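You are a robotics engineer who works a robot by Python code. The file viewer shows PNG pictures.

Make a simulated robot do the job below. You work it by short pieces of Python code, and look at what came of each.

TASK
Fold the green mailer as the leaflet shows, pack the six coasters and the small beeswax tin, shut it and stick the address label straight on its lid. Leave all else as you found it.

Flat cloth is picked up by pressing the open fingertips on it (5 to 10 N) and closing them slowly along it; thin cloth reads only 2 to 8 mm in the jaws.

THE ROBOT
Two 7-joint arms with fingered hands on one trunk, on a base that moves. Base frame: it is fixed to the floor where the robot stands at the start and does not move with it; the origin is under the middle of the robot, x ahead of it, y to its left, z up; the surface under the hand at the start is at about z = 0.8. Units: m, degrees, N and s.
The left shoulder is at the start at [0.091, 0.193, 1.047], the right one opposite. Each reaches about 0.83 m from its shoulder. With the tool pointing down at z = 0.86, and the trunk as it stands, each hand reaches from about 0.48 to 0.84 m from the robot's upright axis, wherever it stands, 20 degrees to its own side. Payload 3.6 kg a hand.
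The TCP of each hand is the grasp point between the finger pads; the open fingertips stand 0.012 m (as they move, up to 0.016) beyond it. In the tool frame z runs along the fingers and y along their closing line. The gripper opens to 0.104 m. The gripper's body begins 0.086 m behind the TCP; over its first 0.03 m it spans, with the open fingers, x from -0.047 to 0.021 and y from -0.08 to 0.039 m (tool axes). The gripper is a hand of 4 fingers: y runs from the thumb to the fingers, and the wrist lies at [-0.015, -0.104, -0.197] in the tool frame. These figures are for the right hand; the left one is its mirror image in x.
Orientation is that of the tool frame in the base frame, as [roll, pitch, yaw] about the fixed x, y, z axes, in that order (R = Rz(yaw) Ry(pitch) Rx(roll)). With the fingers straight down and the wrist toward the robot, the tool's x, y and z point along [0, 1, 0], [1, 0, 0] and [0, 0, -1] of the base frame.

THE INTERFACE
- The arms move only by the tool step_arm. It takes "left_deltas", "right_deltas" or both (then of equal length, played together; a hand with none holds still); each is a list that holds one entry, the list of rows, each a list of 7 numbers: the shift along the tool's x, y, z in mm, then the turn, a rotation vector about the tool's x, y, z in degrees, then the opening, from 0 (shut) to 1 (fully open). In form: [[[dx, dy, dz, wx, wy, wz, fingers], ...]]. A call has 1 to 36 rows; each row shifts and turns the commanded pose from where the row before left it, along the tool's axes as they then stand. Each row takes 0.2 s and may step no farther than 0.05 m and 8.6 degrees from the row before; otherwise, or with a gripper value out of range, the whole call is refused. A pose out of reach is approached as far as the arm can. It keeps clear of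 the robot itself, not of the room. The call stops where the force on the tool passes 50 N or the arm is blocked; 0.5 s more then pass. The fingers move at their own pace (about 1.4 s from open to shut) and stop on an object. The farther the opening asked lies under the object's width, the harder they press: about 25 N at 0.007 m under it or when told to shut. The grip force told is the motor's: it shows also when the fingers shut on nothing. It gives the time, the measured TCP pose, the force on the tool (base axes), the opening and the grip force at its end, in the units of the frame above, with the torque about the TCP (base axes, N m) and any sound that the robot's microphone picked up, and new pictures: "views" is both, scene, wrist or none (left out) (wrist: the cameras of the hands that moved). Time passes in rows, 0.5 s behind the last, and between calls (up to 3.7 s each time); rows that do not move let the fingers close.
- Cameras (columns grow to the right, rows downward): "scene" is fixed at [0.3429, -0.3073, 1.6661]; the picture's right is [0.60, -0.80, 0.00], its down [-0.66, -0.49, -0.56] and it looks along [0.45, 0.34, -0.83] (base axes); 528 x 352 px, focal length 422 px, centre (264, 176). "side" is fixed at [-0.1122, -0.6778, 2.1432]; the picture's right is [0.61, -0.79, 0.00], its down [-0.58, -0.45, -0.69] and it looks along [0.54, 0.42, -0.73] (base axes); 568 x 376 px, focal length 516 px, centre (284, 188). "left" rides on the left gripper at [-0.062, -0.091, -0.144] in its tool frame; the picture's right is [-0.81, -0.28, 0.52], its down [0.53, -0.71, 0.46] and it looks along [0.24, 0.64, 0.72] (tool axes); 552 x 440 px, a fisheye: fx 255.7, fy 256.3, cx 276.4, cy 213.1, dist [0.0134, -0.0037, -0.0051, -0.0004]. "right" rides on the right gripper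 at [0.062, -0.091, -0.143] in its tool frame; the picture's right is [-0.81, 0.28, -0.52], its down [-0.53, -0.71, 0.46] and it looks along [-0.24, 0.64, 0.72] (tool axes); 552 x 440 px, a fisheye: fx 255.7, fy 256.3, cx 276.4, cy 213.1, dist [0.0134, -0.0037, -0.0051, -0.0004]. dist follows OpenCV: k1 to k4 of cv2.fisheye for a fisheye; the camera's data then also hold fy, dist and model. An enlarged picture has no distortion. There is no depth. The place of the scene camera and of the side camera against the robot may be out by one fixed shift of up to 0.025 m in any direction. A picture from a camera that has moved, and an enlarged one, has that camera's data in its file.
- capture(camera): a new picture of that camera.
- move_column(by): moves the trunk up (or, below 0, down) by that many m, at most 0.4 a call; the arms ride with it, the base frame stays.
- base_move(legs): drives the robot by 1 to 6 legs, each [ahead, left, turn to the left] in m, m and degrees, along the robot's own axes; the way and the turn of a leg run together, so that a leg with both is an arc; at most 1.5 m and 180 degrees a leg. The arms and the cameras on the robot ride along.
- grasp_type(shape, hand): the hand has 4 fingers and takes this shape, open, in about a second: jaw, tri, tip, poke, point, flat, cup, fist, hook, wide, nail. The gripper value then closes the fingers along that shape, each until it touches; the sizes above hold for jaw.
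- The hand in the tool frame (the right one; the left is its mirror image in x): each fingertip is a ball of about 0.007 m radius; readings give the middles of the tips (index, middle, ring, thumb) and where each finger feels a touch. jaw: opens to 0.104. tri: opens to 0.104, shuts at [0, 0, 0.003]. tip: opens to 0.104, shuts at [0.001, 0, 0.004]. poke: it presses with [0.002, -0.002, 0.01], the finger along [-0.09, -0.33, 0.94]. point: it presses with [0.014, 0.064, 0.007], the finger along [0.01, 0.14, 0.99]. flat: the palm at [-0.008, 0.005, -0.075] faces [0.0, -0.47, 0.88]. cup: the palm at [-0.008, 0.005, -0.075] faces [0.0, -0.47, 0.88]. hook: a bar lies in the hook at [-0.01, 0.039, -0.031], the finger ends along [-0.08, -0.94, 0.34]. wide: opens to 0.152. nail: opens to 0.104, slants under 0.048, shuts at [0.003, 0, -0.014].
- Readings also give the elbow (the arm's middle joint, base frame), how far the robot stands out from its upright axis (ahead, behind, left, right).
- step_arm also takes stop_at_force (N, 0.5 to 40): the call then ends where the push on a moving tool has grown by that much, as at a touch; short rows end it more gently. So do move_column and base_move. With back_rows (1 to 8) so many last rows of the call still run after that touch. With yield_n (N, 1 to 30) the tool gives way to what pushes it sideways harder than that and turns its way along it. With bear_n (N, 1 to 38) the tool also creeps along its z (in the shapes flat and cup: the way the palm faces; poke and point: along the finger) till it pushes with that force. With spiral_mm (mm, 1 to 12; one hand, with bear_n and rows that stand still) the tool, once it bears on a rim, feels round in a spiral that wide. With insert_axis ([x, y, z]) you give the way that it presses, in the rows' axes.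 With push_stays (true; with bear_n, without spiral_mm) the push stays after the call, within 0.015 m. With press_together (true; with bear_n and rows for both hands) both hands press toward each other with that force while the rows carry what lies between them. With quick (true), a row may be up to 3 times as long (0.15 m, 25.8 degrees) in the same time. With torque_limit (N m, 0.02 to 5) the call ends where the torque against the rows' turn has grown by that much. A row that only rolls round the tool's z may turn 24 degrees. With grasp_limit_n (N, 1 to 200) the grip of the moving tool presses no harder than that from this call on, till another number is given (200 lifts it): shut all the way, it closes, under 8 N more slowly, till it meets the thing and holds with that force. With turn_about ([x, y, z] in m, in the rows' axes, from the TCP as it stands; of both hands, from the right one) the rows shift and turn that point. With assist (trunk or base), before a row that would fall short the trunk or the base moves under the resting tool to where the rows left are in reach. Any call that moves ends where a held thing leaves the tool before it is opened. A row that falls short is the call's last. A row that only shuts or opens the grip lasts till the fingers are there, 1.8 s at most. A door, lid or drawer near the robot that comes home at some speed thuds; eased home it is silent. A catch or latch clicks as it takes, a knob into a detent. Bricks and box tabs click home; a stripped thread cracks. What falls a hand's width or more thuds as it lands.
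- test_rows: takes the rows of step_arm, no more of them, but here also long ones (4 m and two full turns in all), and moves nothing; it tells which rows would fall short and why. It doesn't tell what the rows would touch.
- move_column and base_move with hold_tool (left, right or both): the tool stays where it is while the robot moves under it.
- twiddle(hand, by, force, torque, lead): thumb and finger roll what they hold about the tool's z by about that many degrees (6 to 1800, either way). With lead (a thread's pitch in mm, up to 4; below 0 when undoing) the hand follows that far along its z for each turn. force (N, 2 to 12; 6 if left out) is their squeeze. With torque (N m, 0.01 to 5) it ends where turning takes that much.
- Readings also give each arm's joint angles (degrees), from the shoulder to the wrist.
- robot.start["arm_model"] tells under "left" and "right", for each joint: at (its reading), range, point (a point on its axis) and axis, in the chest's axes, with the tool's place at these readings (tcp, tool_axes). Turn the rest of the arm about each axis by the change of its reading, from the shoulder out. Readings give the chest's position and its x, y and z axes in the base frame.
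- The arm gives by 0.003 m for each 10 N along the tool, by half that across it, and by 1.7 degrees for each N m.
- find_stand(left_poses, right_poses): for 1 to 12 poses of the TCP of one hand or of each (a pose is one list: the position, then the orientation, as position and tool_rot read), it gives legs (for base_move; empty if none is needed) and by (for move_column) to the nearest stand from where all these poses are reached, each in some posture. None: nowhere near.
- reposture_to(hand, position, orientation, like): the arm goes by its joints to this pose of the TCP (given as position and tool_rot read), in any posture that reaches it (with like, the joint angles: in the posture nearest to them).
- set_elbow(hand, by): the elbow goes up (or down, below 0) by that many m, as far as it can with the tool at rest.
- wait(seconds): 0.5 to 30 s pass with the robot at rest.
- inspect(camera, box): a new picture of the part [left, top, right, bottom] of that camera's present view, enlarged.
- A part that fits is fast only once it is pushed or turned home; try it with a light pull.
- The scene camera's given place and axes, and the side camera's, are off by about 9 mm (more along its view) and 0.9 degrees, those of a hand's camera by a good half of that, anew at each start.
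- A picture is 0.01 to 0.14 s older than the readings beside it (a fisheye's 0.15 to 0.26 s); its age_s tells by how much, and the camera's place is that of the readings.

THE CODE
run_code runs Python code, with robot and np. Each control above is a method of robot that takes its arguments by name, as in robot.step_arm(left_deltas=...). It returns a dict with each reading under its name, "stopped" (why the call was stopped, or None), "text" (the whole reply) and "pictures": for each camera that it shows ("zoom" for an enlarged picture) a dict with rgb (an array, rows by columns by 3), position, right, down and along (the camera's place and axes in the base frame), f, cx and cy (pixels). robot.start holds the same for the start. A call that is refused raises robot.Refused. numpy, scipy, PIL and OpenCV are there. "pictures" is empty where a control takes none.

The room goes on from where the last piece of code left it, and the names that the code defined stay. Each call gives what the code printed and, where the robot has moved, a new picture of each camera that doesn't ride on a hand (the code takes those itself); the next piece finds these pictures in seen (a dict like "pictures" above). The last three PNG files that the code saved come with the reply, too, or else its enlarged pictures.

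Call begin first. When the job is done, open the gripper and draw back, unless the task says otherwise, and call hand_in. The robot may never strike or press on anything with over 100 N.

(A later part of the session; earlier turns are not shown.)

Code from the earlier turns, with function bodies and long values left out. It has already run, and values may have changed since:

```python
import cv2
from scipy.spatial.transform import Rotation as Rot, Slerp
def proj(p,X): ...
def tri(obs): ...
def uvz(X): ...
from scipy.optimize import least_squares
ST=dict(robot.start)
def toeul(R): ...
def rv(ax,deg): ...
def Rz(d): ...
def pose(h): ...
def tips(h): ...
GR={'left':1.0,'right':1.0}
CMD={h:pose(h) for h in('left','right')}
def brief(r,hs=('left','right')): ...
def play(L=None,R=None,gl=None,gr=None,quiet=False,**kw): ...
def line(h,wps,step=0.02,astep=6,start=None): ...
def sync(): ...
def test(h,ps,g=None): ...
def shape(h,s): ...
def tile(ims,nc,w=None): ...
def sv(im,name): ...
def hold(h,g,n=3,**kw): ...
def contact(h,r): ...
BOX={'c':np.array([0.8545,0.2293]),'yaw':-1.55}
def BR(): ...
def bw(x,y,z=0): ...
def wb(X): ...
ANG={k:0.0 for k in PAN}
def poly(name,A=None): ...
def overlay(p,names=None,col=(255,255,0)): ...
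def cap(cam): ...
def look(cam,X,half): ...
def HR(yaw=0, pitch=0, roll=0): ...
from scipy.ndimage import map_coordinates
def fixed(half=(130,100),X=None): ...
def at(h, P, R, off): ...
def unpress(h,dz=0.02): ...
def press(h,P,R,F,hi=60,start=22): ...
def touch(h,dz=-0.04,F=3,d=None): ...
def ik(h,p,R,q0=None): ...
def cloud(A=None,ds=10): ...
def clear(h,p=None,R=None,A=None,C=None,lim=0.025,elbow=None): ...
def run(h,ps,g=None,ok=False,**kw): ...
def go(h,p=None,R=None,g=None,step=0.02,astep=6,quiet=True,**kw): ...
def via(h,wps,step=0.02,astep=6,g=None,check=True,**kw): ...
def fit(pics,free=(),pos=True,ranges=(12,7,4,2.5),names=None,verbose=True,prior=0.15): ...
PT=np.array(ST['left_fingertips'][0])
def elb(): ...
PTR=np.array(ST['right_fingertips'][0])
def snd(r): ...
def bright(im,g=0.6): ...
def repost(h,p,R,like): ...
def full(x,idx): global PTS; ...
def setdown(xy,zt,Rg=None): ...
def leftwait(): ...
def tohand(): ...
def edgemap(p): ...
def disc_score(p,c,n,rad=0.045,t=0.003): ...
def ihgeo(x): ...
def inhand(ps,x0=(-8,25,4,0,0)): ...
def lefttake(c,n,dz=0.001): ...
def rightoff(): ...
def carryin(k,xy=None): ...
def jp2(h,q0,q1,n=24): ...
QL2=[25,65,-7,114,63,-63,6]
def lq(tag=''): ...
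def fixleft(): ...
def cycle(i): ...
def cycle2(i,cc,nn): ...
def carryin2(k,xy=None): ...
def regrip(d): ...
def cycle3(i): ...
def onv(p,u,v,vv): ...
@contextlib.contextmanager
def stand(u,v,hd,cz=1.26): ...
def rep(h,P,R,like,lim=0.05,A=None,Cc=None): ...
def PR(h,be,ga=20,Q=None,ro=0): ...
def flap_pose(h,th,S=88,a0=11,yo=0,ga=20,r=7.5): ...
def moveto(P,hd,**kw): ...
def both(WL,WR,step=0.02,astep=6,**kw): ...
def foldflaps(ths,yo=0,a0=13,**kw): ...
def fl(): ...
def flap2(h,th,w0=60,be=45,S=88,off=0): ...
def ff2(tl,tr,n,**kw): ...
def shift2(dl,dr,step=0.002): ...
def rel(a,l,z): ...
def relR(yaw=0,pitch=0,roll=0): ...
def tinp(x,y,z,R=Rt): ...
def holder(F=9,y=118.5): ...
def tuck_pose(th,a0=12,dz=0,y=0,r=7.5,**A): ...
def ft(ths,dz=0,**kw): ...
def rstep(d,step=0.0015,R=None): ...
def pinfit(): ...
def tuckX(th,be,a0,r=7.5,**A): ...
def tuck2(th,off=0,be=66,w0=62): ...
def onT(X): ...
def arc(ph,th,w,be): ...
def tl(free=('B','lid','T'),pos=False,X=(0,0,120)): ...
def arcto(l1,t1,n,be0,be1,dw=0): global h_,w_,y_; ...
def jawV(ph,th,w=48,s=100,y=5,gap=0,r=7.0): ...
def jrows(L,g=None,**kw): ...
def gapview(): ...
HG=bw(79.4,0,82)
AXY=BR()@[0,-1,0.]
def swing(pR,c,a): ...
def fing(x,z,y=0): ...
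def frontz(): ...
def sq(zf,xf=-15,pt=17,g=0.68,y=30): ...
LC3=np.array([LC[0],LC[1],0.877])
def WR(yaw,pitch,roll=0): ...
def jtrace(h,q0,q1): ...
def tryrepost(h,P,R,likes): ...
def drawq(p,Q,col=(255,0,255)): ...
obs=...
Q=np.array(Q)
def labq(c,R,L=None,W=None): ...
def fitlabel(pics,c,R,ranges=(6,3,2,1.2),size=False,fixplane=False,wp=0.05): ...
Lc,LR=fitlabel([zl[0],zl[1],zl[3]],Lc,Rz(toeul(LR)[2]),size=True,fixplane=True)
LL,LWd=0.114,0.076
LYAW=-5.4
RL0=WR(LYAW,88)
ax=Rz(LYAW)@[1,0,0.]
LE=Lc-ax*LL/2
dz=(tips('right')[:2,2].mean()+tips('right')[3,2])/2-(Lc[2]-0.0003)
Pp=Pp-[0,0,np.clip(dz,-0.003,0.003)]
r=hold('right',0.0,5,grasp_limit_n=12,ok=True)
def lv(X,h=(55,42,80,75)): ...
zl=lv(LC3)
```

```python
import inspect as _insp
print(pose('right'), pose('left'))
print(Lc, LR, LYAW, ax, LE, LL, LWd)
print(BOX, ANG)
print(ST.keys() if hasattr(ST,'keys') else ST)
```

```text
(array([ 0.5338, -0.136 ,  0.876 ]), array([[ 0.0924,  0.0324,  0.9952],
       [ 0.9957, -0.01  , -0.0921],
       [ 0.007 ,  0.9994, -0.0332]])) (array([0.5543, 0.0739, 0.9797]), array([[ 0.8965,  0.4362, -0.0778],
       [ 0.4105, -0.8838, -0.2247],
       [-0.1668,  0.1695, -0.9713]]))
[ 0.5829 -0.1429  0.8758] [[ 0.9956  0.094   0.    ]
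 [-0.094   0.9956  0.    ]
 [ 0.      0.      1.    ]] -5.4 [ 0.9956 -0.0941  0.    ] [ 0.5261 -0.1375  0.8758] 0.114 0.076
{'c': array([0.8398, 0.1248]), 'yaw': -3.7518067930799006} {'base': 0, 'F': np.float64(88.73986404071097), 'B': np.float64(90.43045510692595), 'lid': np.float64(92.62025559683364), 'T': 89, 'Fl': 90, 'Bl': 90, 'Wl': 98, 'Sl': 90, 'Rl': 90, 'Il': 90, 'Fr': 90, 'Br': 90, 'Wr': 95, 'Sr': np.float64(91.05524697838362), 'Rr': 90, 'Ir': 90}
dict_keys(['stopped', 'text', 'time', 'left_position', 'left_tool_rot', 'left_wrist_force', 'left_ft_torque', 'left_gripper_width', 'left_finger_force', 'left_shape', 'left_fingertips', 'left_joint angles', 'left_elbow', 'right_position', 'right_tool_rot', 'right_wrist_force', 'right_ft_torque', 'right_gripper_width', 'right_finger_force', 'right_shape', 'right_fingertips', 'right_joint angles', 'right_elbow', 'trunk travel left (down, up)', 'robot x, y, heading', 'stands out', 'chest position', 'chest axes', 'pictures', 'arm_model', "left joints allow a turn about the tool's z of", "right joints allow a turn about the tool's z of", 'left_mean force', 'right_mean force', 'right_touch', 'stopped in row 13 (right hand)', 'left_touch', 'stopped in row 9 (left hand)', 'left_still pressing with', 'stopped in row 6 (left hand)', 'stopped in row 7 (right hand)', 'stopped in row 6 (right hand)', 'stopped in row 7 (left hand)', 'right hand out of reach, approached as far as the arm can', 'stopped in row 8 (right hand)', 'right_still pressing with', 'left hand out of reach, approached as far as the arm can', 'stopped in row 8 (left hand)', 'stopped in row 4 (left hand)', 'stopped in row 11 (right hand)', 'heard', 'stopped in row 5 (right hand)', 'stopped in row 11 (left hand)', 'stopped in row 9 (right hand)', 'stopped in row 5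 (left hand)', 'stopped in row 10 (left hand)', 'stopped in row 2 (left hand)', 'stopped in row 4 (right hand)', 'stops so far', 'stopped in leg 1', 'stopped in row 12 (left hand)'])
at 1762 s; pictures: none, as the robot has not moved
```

```python
import dis
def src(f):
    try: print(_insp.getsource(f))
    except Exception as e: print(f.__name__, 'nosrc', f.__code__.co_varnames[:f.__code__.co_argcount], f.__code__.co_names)
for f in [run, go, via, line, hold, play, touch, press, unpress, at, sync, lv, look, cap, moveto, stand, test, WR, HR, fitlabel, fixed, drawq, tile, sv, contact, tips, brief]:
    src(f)
r=lv(LE)
print(type(r))
```

```text
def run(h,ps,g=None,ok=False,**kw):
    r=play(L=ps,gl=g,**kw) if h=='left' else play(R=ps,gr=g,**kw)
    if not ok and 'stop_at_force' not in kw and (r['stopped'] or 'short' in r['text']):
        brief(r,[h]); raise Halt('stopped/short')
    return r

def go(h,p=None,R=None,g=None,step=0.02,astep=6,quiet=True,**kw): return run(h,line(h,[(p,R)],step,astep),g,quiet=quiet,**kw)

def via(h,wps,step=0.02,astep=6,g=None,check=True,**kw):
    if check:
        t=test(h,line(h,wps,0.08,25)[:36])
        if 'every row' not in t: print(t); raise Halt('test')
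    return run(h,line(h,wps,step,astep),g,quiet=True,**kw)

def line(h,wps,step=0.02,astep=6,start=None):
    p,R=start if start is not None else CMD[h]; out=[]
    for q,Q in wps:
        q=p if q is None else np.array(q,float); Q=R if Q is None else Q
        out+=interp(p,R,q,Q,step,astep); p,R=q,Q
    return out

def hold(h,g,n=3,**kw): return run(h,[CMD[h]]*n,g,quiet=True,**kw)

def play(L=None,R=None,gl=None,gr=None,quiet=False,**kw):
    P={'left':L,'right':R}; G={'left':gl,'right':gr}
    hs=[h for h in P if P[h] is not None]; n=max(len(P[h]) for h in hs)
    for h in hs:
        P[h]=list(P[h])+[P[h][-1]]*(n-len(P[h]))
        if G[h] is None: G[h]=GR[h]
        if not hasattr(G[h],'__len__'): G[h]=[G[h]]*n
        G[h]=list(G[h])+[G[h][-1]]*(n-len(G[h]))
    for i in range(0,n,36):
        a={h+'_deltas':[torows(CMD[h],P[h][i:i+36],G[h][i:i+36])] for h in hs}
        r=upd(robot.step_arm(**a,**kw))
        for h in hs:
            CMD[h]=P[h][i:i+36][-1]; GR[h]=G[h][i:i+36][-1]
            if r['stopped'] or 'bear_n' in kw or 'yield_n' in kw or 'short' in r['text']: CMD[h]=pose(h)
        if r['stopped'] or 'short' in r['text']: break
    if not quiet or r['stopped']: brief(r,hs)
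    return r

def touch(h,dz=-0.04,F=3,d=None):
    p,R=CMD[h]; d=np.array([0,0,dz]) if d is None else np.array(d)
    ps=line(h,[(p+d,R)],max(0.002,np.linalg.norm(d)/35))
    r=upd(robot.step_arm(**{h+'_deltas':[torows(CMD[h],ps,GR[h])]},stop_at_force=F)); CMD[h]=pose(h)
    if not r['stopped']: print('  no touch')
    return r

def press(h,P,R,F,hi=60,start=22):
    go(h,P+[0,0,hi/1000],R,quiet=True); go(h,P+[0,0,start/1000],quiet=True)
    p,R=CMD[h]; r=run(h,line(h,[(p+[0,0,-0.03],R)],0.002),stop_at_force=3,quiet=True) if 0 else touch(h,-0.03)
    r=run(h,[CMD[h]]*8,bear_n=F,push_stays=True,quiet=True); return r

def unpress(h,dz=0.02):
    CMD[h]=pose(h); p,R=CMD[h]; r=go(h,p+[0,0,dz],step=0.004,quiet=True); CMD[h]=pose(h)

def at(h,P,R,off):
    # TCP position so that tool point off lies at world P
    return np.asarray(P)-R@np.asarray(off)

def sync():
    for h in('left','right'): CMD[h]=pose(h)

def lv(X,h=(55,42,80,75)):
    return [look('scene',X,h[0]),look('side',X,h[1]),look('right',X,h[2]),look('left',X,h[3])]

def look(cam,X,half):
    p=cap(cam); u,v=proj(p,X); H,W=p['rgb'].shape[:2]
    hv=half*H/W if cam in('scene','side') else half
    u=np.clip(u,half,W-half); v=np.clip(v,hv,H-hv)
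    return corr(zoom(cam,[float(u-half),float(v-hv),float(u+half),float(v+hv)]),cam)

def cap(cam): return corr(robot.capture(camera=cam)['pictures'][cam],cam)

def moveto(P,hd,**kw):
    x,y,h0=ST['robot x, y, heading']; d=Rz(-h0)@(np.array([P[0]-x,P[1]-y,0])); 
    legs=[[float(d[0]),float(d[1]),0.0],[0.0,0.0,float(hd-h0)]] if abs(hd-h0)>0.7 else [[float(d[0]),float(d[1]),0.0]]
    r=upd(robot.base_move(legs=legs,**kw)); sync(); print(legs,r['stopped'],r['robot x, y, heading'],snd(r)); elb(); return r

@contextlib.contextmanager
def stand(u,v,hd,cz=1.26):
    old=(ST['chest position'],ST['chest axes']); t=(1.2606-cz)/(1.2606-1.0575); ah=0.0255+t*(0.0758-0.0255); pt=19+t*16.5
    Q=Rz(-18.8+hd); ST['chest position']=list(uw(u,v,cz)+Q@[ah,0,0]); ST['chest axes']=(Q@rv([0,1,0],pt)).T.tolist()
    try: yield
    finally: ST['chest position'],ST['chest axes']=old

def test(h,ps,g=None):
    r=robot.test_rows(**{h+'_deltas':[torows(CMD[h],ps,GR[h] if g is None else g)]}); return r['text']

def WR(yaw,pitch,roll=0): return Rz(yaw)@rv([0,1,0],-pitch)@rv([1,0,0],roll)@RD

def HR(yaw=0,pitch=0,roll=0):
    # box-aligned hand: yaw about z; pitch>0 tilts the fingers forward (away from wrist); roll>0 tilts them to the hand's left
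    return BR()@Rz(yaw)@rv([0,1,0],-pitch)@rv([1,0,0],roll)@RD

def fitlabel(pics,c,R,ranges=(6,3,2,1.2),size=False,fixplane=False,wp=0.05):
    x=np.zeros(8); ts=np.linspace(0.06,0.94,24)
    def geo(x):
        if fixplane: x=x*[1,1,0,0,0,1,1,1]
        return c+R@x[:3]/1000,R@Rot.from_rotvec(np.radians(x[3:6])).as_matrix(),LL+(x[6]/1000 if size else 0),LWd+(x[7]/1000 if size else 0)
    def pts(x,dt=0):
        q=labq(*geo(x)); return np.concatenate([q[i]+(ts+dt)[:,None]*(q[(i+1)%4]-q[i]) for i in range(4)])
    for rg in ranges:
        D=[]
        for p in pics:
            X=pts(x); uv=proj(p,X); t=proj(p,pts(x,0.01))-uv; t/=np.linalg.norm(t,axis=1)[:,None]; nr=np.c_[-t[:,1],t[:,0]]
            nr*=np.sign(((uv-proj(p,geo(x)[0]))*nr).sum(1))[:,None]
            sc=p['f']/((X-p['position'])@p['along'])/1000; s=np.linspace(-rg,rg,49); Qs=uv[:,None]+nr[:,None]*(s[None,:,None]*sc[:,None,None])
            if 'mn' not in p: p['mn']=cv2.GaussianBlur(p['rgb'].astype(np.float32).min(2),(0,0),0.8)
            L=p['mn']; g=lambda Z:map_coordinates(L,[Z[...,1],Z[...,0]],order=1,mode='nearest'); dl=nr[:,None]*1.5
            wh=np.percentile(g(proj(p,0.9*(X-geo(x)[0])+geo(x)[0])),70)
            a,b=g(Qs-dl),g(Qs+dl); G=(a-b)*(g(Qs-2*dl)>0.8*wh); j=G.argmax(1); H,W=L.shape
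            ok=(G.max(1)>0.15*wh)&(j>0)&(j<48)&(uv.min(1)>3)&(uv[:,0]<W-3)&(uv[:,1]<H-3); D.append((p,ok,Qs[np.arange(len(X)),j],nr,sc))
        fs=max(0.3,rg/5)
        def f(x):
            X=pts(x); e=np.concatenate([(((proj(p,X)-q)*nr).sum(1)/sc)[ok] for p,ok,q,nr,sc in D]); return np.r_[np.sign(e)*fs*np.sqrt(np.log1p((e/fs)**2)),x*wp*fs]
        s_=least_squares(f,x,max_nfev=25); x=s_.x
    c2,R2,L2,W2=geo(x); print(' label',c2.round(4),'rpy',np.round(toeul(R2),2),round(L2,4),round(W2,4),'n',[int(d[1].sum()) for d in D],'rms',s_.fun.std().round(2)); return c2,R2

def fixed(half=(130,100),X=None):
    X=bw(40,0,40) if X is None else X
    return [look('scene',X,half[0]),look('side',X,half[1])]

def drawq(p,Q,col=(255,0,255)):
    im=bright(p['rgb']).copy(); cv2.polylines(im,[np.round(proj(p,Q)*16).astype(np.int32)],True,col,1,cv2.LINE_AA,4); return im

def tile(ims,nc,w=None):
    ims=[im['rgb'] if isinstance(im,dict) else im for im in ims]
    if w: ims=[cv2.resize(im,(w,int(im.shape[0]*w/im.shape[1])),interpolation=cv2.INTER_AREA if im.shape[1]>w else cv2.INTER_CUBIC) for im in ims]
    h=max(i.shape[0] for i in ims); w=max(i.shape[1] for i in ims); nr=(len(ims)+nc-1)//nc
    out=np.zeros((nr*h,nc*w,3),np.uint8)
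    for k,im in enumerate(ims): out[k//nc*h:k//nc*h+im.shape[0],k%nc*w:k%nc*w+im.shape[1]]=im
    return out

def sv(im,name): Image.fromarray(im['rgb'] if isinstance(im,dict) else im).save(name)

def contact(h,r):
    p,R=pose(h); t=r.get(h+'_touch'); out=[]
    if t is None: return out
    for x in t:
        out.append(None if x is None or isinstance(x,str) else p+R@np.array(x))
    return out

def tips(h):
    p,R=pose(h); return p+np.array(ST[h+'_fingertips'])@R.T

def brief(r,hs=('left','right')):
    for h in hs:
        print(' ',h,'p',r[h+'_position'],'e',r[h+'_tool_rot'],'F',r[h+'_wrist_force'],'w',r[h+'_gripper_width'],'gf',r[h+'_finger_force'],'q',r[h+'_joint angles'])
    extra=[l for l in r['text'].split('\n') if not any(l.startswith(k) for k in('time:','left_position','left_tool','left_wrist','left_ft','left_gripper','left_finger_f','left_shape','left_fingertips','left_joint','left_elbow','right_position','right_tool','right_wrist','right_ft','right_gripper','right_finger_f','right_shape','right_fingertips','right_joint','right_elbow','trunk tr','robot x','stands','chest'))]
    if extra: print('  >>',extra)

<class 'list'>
at 1765 s; pictures: 2366_zoom.png, 2368_zoom.png, 2370_zoom.png
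```

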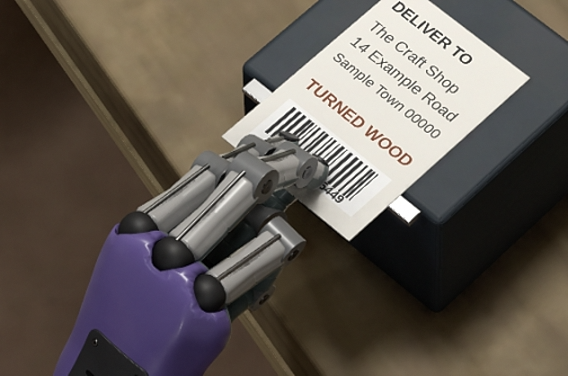

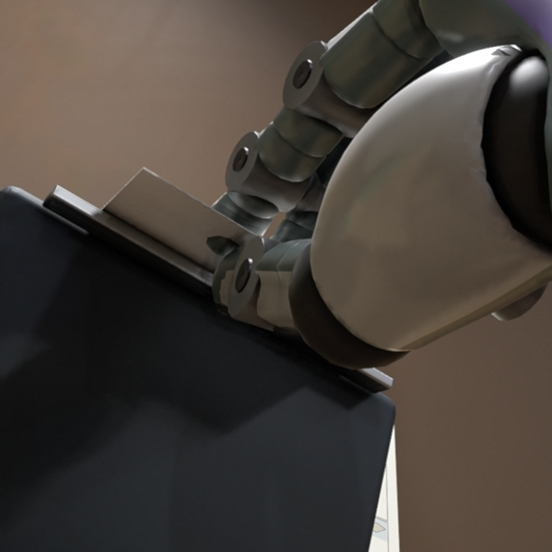

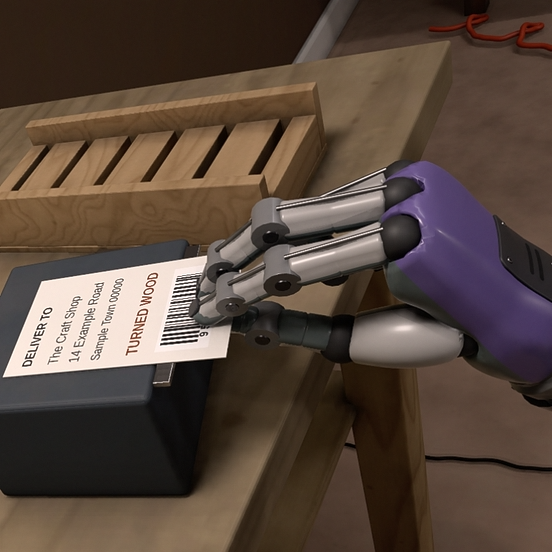

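```python
print(GR, ST['right_gripper_width'], ST['right_finger_force'], ST['right_wrist_force'], ST['right_ft_torque'])
p,R=CMD['right']
r=run('right',line('right',[(p+[0,0,0.006],R)],0.001),stop_at_force=4)
print(r['right_ft_torque'], r.get('right_touch'))
pics=lv(Lc,(70,52,90,95))
sv(tile(pics,2,560),'a.png')
c1,R1=fitlabel([pics[0],pics[1],pics[3]],Lc+[0,0,0.004],LR)
```

```text
{'left': 1.0, 'right': 0.0} 0.0 11.7 [1.6, 0.2, -0.4] [0.0, 0.02, 0.01]
  right p [0.5337, -0.1363, 0.8827] e [92.0, -0.4, 84.7] F [-1.1, 0.1, 0.5] w 0.0 gf 12.4 q [26.7, 8.9, -38.3, 59.1, 39.3, 70.4, -26.9]
  >> ['right_touch: [[0.0091, 0.0003, 0.0041], [-0.0074, -0.0002, 0.0031], -, [-0.0007, -0.0012, 0.0035]]', "right joints allow a turn about the tool's z of: [70.0, -300.0]", 'stops so far: 1']
[-0.02, -0.02, 0.0] [[0.0091, 0.0003, 0.0041], [-0.0074, -0.0002, 0.0031], None, [-0.0007, -0.0012, 0.0035]]
 label [ 0.5822 -0.1437  0.8795] rpy [ 1.3   3.13 -6.2 ] 0.114 0.076 n [77, 78, 73] rms 0.16
at 1769 s; pictures: scene, side, a.png
```

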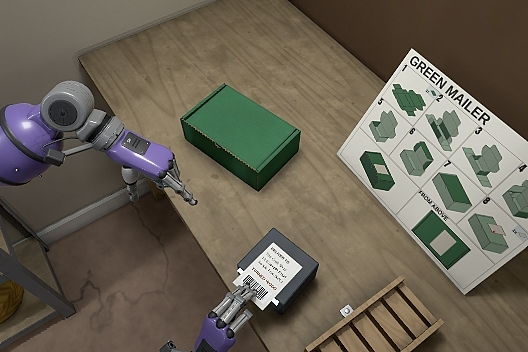

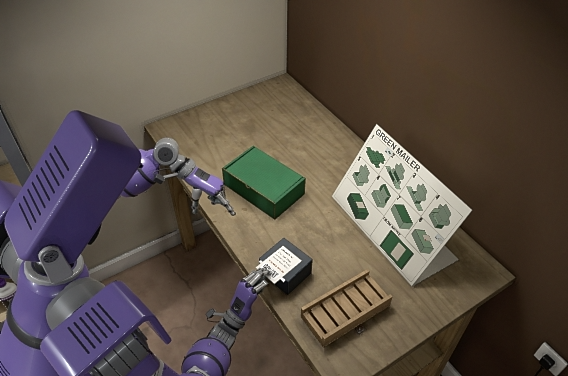

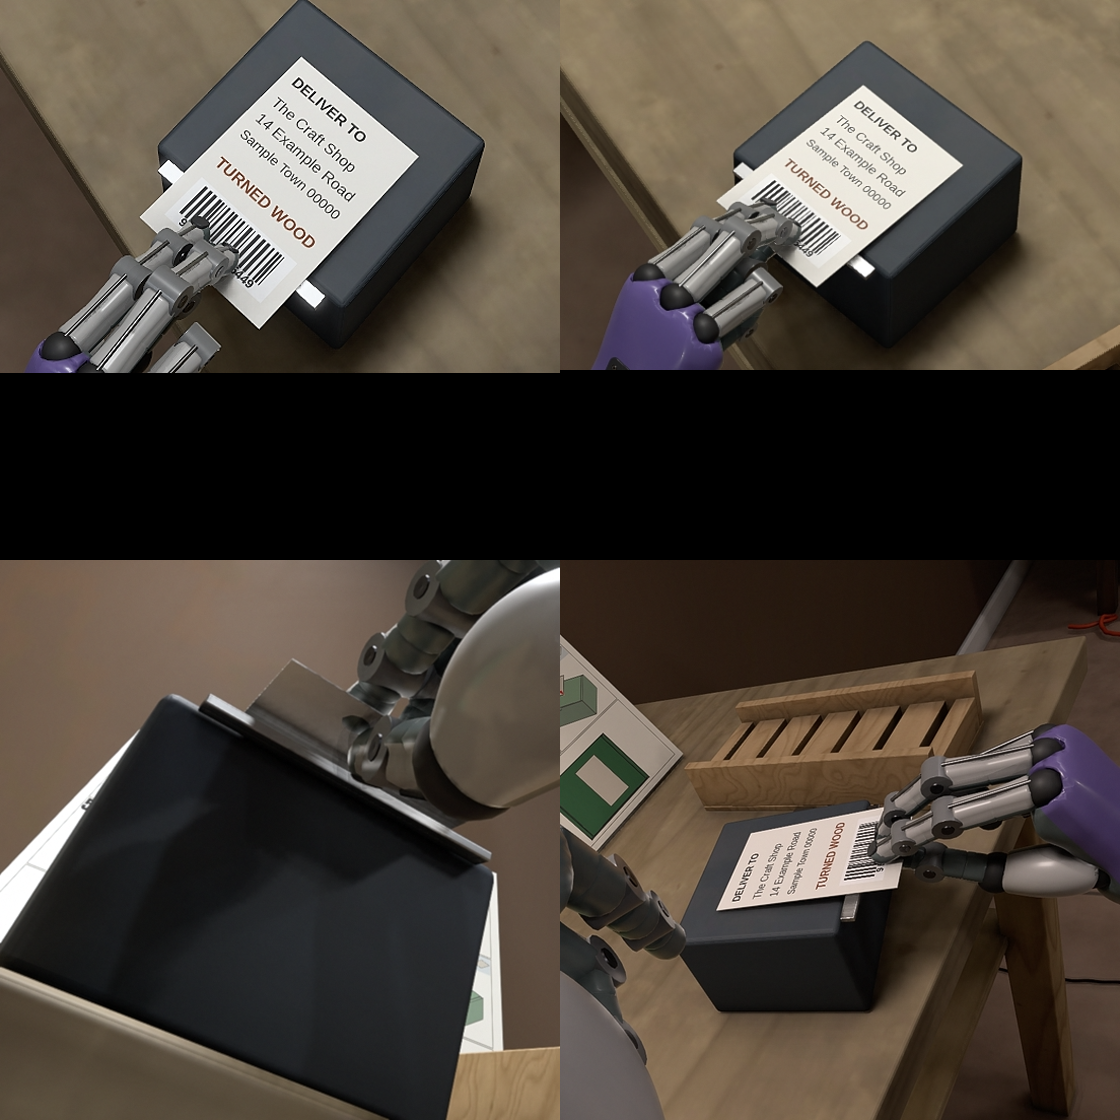

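```python
p,R=CMD['right']
r=run('right',line('right',[(p+[0,0,0.012],R)],0.001),stop_at_force=4)
print(r['right_ft_torque'], r.get('right_touch'))
pics=lv(Lc+[0,0,0.01],(70,52,90,95))
sv(tile(pics,2,560),'a.png')
c2,R2=fitlabel([pics[0],pics[1],pics[3]],c1+[0,0,0.009],R1@rv([0,1,0],3),ranges=(10,6,3,2,1.2))
print(labq(c2,R2).round(4))
```

```text
right p [0.534, -0.1375, 0.8918] e [91.9, -0.4, 84.7] F [0.4, -0.3, 0.1] w 0.0 gf 11.7 q [25.7, 9.8, -37.8, 63.1, 39.7, 68.0, -28.4]
  >> ['right_touch: [[0.0086, 0.0009, 0.0029], [-0.0082, 0.0003, 0.003], -, [0.0013, -0.0008, 0.0027]]', "right joints allow a turn about the tool's z of: [70.0, -300.0]", 'stops so far: 1']
[0.02, 0.05, 0.0] [[0.0086, 0.0009, 0.0029], [-0.0082, 0.0003, 0.003], None, [0.0013, -0.0008, 0.0027]]
 label [ 0.5826 -0.1433  0.8883] rpy [ 1.42  5.11 -6.12] 0.114 0.076 n [78, 77, 72] rms 0.15
[[ 0.6432 -0.1116  0.8842]
 [ 0.6349 -0.1871  0.8823]
 [ 0.522  -0.175   0.8925]
 [ 0.5303 -0.0995  0.8943]]
at 1774 s; pictures: scene, side, a.png
```

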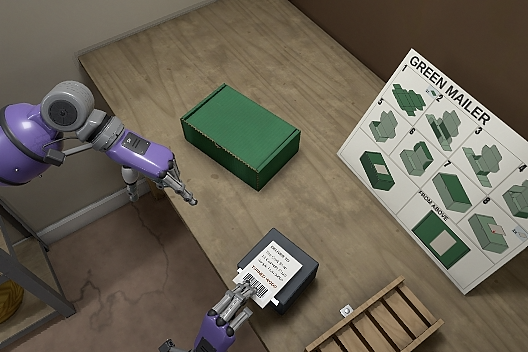

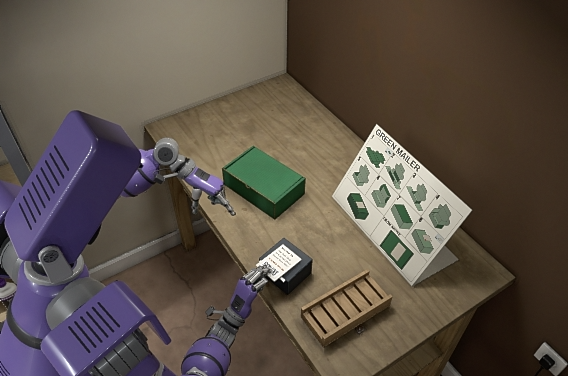

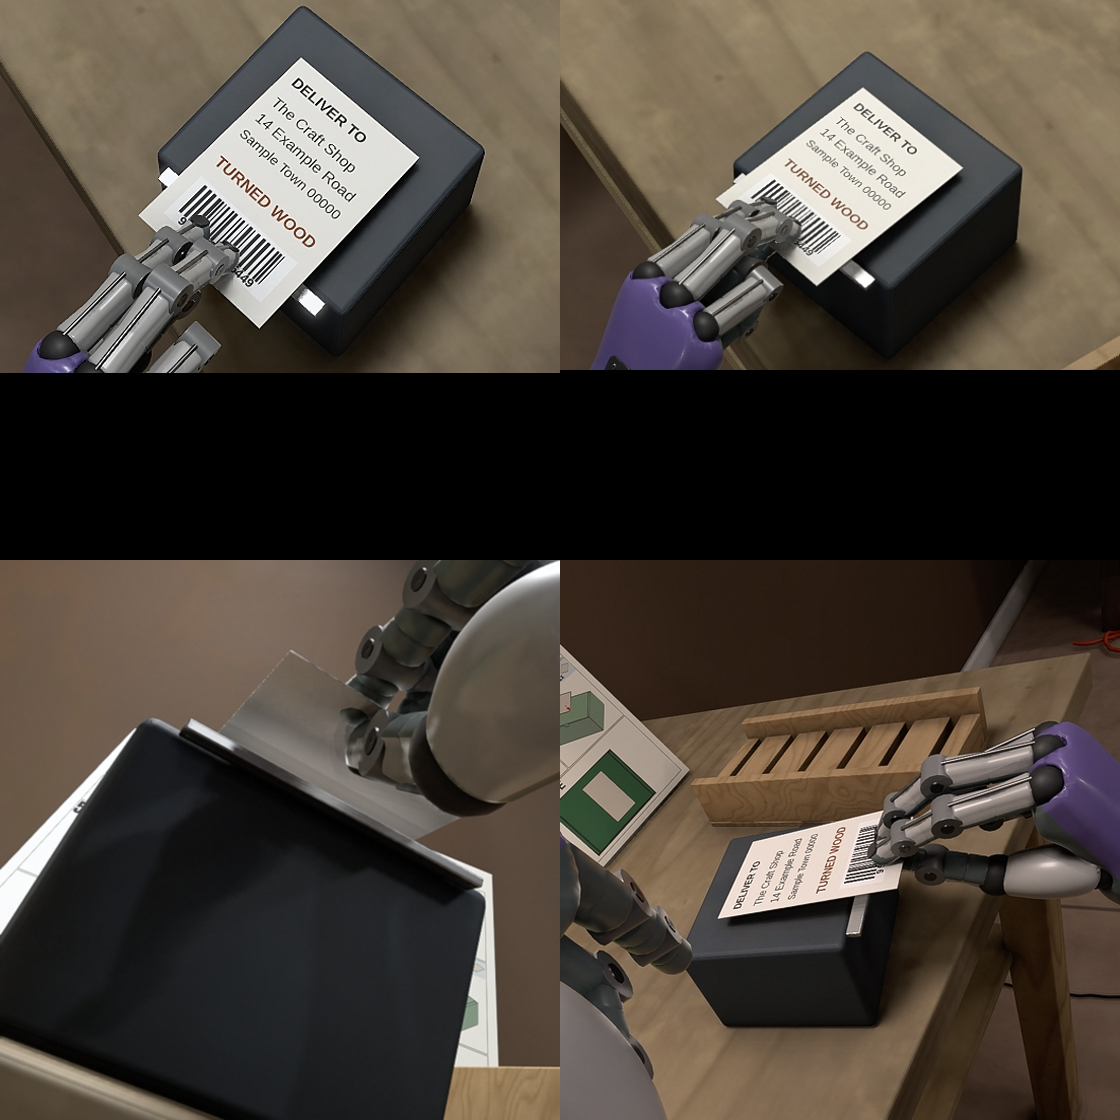

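```python
sync(); p,R=CMD['right']
cin=R.T@(c2-p); Rin=R.T@R2
r=go('right',p+[0,0,0.055],step=0.005,quiet=False)
p,R=pose('right')
pics=lv(p+R@cin,(70,52,90,95))
c3,R3=fitlabel([pics[0],pics[1],pics[3]],p+R@cin,R@Rin)
print('in hand',(R.T@(c3-p)*1000).round(1),(cin*1000).round(1), Rot.from_matrix(Rin.T@R.T@R3).as_rotvec(degrees=True).round(2))
cin=R.T@(c3-p); Rin=R.T@R3
sv(tile(pics,2,560),'a.png')
z=robot.inspect(camera='scene',box=[400,170,528,295])['pictures']['zoom']
z2=robot.inspect(camera='side',box=[372,195,470,285])['pictures']['zoom']
sv(tile([z,z2],2,700),'b.png')
```

```text
right p [0.5324, -0.1355, 0.9479] e [92.1, -0.4, 84.7] F [0.2, 0.1, 0.4] w 0.0 gf 12.5 q [21.3, 12.6, -34.4, 80.6, 41.9, 57.2, -35.5]
  >> ['right_touch: [[0.0088, -0.0005, 0.0036], [-0.0083, -0.0003, 0.003], -, [0.0016, -0.0009, 0.0026]]', "right joints allow a turn about the tool's z of: [60.0, -280.0]", 'stops so far: 1']
 label [ 0.582  -0.1428  0.943 ] rpy [ 1.5   5.48 -6.14] 0.114 0.076 n [80, 79, 71] rms 0.17
in hand [-2.7 -3.  50.2] [-1.3 -1.8 49. ] [ 0.09  0.16 -0.02]
at 1781 s; pictures: scene, side, a.png, b.png
```

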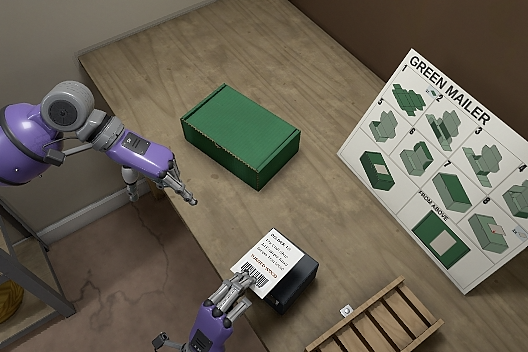

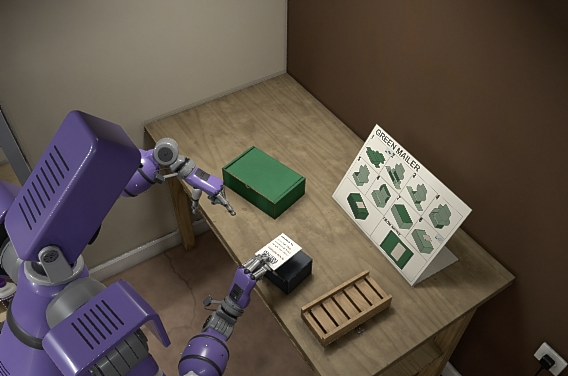

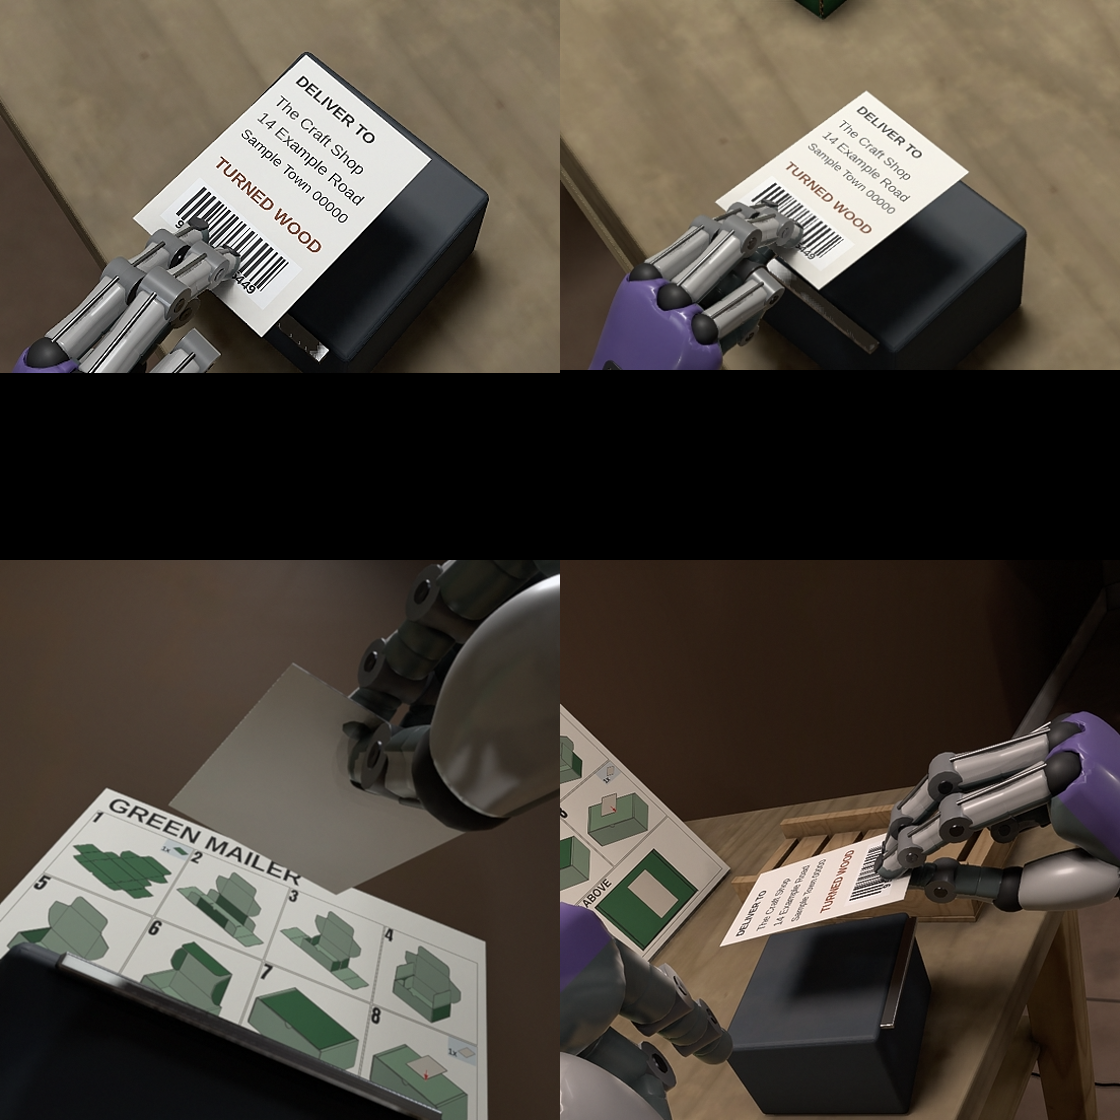

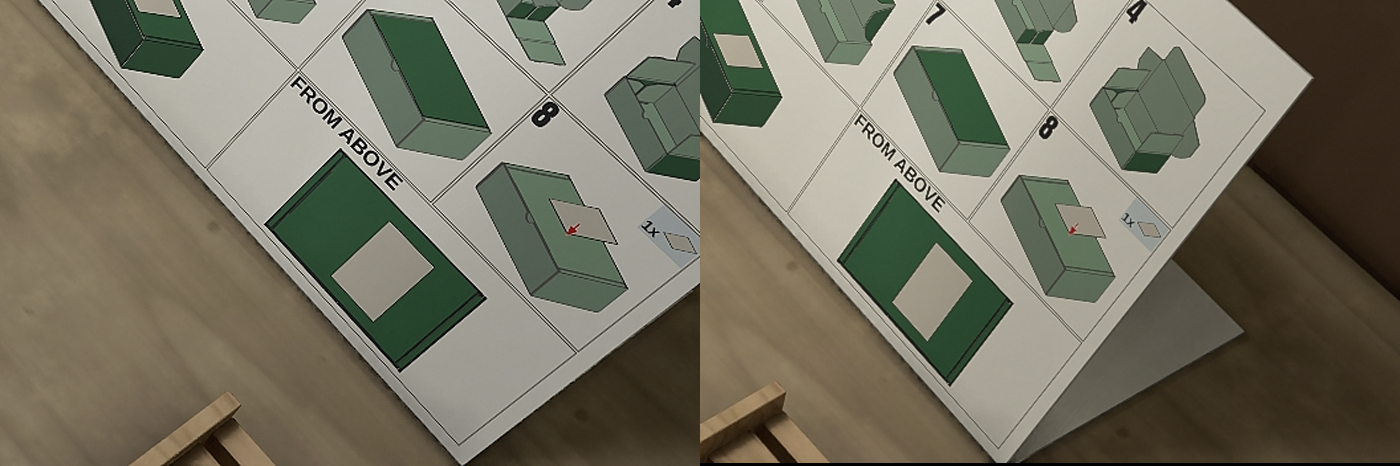

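```python
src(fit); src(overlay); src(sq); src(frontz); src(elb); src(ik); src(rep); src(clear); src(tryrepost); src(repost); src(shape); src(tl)
Hm=cv2.getPerspectiveTransform(np.float32([[341,150],[486,299],[400,371],[265,226]]),np.float32([[-.5,.5],[.5,.5],[.5,-.5],[-.5,-.5]]))
print(cv2.perspectiveTransform(np.float32([[[390,221],[434,267],[373,322],[331,277]]]),Hm).round(3))
print(PT,PTR,AXY,HG)
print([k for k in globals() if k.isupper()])
```

```text
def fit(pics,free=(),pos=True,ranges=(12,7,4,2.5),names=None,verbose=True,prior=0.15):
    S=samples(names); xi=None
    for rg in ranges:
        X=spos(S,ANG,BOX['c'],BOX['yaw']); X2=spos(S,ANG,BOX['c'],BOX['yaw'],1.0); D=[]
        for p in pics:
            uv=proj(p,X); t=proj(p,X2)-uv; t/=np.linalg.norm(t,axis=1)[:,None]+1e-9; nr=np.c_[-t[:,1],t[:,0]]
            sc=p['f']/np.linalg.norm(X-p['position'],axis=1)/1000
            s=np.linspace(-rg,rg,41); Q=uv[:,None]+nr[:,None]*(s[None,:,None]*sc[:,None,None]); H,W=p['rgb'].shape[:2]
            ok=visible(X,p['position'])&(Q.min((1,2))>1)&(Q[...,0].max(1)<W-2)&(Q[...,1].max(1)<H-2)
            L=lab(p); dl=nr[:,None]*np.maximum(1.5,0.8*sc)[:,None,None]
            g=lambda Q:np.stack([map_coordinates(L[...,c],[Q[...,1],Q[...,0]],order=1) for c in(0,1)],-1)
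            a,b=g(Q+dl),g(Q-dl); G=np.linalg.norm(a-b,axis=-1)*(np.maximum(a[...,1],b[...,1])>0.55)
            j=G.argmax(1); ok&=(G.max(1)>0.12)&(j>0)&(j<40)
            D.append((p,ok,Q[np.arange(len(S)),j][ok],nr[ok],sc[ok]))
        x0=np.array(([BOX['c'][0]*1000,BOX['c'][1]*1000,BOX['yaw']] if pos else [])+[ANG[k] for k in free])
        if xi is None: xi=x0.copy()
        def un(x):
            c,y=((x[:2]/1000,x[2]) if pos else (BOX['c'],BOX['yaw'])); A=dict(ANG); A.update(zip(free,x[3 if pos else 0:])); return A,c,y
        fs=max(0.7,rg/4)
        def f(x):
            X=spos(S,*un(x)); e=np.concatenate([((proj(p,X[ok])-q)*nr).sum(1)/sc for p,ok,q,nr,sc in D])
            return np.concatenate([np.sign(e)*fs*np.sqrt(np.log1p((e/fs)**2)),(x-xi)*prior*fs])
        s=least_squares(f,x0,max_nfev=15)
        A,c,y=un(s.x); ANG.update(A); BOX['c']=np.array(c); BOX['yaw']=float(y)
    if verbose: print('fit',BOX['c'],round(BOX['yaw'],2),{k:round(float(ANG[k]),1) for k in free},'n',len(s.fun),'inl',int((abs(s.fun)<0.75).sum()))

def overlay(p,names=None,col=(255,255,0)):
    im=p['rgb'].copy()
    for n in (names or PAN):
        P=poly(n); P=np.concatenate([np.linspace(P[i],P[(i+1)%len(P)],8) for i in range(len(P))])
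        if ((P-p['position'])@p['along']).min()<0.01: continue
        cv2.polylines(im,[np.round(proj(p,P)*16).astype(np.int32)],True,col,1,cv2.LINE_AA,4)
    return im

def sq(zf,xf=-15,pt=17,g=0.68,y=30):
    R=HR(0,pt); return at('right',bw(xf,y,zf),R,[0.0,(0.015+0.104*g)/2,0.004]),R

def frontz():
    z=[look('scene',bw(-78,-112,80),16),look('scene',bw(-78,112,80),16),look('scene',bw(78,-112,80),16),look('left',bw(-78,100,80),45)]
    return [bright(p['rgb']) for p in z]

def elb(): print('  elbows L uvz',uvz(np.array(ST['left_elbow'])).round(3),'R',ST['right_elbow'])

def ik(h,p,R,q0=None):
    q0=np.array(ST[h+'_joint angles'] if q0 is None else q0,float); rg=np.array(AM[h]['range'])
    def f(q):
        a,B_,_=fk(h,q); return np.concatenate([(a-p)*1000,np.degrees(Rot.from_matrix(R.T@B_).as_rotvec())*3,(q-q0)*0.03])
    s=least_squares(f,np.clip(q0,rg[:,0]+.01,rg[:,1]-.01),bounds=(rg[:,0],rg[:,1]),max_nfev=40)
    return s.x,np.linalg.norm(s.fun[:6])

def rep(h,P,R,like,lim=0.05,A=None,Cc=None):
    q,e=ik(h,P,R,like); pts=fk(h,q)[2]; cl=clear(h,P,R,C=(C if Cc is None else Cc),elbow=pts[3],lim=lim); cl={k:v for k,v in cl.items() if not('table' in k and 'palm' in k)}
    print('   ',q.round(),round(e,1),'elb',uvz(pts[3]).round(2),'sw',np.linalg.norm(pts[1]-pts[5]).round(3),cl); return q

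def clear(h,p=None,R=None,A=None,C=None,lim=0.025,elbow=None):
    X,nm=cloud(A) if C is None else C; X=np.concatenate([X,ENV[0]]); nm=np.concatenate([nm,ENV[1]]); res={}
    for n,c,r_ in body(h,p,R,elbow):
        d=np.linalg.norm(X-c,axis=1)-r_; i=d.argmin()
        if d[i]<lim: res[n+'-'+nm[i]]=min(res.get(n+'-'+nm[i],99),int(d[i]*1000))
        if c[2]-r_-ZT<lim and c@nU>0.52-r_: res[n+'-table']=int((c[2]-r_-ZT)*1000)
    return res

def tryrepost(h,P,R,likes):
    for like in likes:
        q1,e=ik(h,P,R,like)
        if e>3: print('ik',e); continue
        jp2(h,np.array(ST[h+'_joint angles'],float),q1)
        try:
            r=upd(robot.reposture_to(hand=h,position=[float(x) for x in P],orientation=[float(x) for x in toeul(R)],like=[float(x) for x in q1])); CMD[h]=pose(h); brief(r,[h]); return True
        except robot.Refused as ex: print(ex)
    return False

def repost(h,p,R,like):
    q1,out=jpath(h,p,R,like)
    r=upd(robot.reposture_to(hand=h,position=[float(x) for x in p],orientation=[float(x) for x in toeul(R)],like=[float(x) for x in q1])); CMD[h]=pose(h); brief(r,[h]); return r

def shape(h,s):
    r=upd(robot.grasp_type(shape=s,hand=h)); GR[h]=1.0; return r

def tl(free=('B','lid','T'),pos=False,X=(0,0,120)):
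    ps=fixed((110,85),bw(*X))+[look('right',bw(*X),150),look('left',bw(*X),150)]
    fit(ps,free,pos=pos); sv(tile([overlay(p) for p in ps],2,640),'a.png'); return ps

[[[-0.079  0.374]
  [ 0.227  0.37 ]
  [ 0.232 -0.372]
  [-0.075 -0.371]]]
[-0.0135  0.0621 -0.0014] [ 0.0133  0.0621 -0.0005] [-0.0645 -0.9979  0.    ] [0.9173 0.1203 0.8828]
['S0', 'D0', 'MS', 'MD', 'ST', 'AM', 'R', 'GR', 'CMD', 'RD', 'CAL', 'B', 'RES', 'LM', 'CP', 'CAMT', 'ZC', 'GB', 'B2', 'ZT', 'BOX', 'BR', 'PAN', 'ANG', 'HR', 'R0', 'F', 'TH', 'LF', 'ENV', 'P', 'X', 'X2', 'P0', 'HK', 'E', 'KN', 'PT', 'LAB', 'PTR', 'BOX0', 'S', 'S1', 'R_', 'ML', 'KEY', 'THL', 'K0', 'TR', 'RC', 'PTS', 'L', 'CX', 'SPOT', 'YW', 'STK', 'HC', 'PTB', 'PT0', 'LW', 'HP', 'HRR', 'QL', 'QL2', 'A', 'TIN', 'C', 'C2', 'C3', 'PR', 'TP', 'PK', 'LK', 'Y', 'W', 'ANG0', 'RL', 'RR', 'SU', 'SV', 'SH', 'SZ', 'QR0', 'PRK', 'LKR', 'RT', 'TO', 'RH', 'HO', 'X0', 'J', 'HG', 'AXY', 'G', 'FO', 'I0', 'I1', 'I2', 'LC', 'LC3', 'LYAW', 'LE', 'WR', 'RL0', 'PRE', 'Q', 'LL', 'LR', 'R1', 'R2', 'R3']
at 1781 s; pictures: none, as the robot has not moved
```

```python
print({k:np.round(wb(poly(k)),1).tolist() for k in ['lid','F','B']})
def labpose(tilt,xfar=57,y=-19.5,zfar=83.5,dyaw=0):
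    Rl=BR()@Rz(dyaw)@rv([0,1,0],tilt); far=bw(xfar,y,zfar); c=far-Rl[:,0]*LL/2
    Rh=Rl@Rin.T; return c-Rh@cin,Rh
Pp,Rp=labpose(23); print(wb(Pp),toeul(BR().T@Rp))
C=cloud()
for (x,y,hd) in [(0.22,0.15,-5),(0.2,0.15,-5),(0.18,0.18,-5),(0.2,0.2,-6.6)]:
    u,v,_=uvz(np.array([x,y,0])); print(x,y,hd,'uv',round(u,3),round(v,3))
    with stand(u,v,hd+18.8):
        q=rep('right',Pp,Rp,ST['right_joint angles'])
        q=rep('right',Pp+[-0.03,0,-0.01],HR(0,55),q)
        for yw,pt in [(-45,15),(-60,15),(-30,10)]:
            Rl_=HR(yw,pt); rep('left',at('left',bw(48,-19.5,95),Rl_,PT),Rl_,QL2)
elb()
```

```text
{'lid': [[75.9, -109.7, 82.0], [75.9, 109.7, 82.0], [-73.9, 109.7, 74.0], [-73.9, -109.7, 74.0]], 'F': [[-76.5, -117.8, 1.0], [-76.5, 117.8, 1.0], [-78.3, 117.8, 82.0], [-78.3, 11.0, 82.0], [-78.1, 5.0, 72.5], [-78.1, -5.0, 72.5], [-78.3, -11.0, 82.0], [-78.3, -117.8, 82.0]], 'B': [[76.5, -117.8, 1.0], [76.5, 117.8, 1.0], [75.9, 117.8, 82.0], [75.9, -117.8, 82.0]]}
[-41.8024 -17.5566 125.485 ] [109.6468   0.7479  91.2718]
0.22 0.15 -5 uv 0.16 0.213
    [ 27.  -4. -29.  76.  49.  35. -53.] 0.0 elb [0.3  0.09 0.95] sw 0.509 {'wrist-table': 41, 'thenar-F': 39}
    [ 13. -23. -10.  93.  56.   7. -80.] 0.1 elb [0.22 0.16 0.97] sw 0.457 {}
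    [ 59.  17. -32.  66.  56. -49. -31.] 0.1 elb [0.35 0.53 1.04] sw 0.534 {'thenar-lid': 45}
    [ 68.  10. -24.  44.  69. -59. -63.] 0.1 elb [0.39 0.51 1.07] sw 0.578 {'thenar-lid': 44}
    [ 57.  15. -35.  77.  32. -54.   1.] 0.0 elb [0.34 0.52 1.03] sw 0.506 {}
0.2 0.15 -5 uv 0.141 0.206
    [ 31.  -5. -29.  71.  49.  35. -51.] 0.0 elb [0.3  0.09 0.96] sw 0.522 {'wrist-table': 41, 'thenar-F': 39}
    [ 17. -23.  -9.  89.  57.   8. -80.] 0.2 elb [0.22 0.16 0.97] sw 0.47 {}
    [ 63.  14. -31.  58.  58. -48. -36.] 0.1 elb [0.35 0.52 1.05] sw 0.553 {'thenar-lid': 45}
    [ 76.   6. -19.  28.  68. -58. -73.] 0.3 elb [0.4  0.49 1.11] sw 0.597 {'thenar-lid': 44}
    [ 60.  14. -35.  70.  34. -52.  -2.] 0.0 elb [0.34 0.51 1.04] sw 0.524 {}
0.18 0.18 -5 uv 0.112 0.228
    [ 34.  -2. -28.  69.  50.  34. -48.] 0.0 elb [0.3  0.1  0.96] sw 0.528 {'wrist-table': 41, 'thenar-F': 39}
    [ 21. -23.  -3.  87.  40.   3. -63.] 0.1 elb [0.21 0.18 0.97] sw 0.475 {}
    [ 68.   7. -30.  46.  58. -46. -41.] 0.1 elb [0.35 0.51 1.07] sw 0.575 {'thenar-lid': 45}
    [ 84.   1. -29.  12.  81. -50. -80.] 10.3 elb [0.4  0.49 1.14] sw 0.603 {'thenar-lid': 44}
    [ 65.   8. -36.  60.  33. -49.  -3.] 0.0 elb [0.34 0.51 1.05] sw 0.549 {}
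0.2 0.2 -6.6 uv 0.125 0.254
    [ 30.   0. -29.  74.  50.  33. -47.] 0.0 elb [0.29 0.11 0.95] sw 0.514 {'wrist-table': 41, 'thenar-F': 39}
    [ 25.   2. -29.  92. 101.  27. -98.] 0.1 elb [0.26 0.09 0.95] sw 0.46 {}
    [ 64.  11. -33.  57.  53. -46. -30.] 0.1 elb [0.35 0.54 1.05] sw 0.555 {'thenar-lid': 45}
    [ 76.   3. -21.  28.  67. -55. -69.] 0.3 elb [0.4  0.52 1.1 ] sw 0.596 {'thenar-lid': 44}
    [ 61.   9. -36.  68.  28. -52.   2.] 0.0 elb [0.34 0.53 1.04] sw 0.531 {}
  elbows L uvz [0.169 0.404 1.05 ] R [0.0821, -0.2391, 0.9506]
at 1781 s; pictures: none, as the robot has not moved
```

```python
p,R=CMD['right']
via('right',[(np.array([0.532,-0.135,1.0]),WR(-5.4,72))],step=0.008,astep=2.5)
print(ST['right_touch'],ST['right_joint angles']); elb()
moveto((0.14,0.04),-6.6)
print(ST['right_touch'])
moveto((0.22,0.15),-5)
print(ST['right_touch'],pose('right')[0],pose('left')[0])
p,R=pose('right')
pics=lv(p+R@cin,(70,52,90,95))
c3,R3=fitlabel([pics[0],pics[1],pics[3]],p+R@cin,R@Rin,ranges=(10,6,3,2,1.2))
print('in hand',(R.T@(c3-p)*1000).round(1),(cin*1000).round(1), Rot.from_matrix(Rin.T@R.T@R3).as_rotvec(degrees=True).round(2))
sv(tile([drawq(q,labq(c3,R3)) for q in pics],2,560),'a.png')
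```

```text
[[0.0099, 0.0005, 0.003], [-0.0081, -0.0006, 0.0032], None, [0.0012, -0.0011, 0.0024]] [9.6, 2.8, -18.7, 109.5, 59.6, 19.4, -64.8]
  elbows L uvz [0.17  0.405 1.049] R [0.0274, -0.1867, 0.9434]
[[0.10584177097247265, 0.04315112417319678, 0.0]] None [0.1453, 0.0429, -6.6] ['stops so far: 1']
  elbows L uvz [0.264 0.471 1.047] R [0.137, -0.1586, 0.9421]
[[0.0089, -0.0008, 0.0036], [-0.0076, 0.0003, 0.0027], None, [0.0018, -0.0004, 0.0028]]
[[0.06189517677256358, 0.11497602833761958, 0.0], [0.0, 0.0, 1.5999999999999996]] None [0.2133, 0.1499, -5.1] ['stops so far: 1']
  elbows L uvz [0.29  0.601 1.049] R [0.2187, -0.0524, 0.9423]
[[0.0089, -0.0009, 0.0027], [-0.0076, 0.0003, 0.0024], None, [0.0013, -0.0014, 0.0022]] [0.7191 0.0165 0.9999] [0.7377 0.2231 0.9811]
 label [0.7637 0.0107 0.983 ] rpy [ 0.95 22.22 -4.04] 0.114 0.076 n [77, 70, 65] rms 0.19
in hand [-2.5 -2.3 47.9] [-2.7 -3.  50.2] [0.01 0.97 1.02]
at 1789 s; pictures: scene, side, a.png
```

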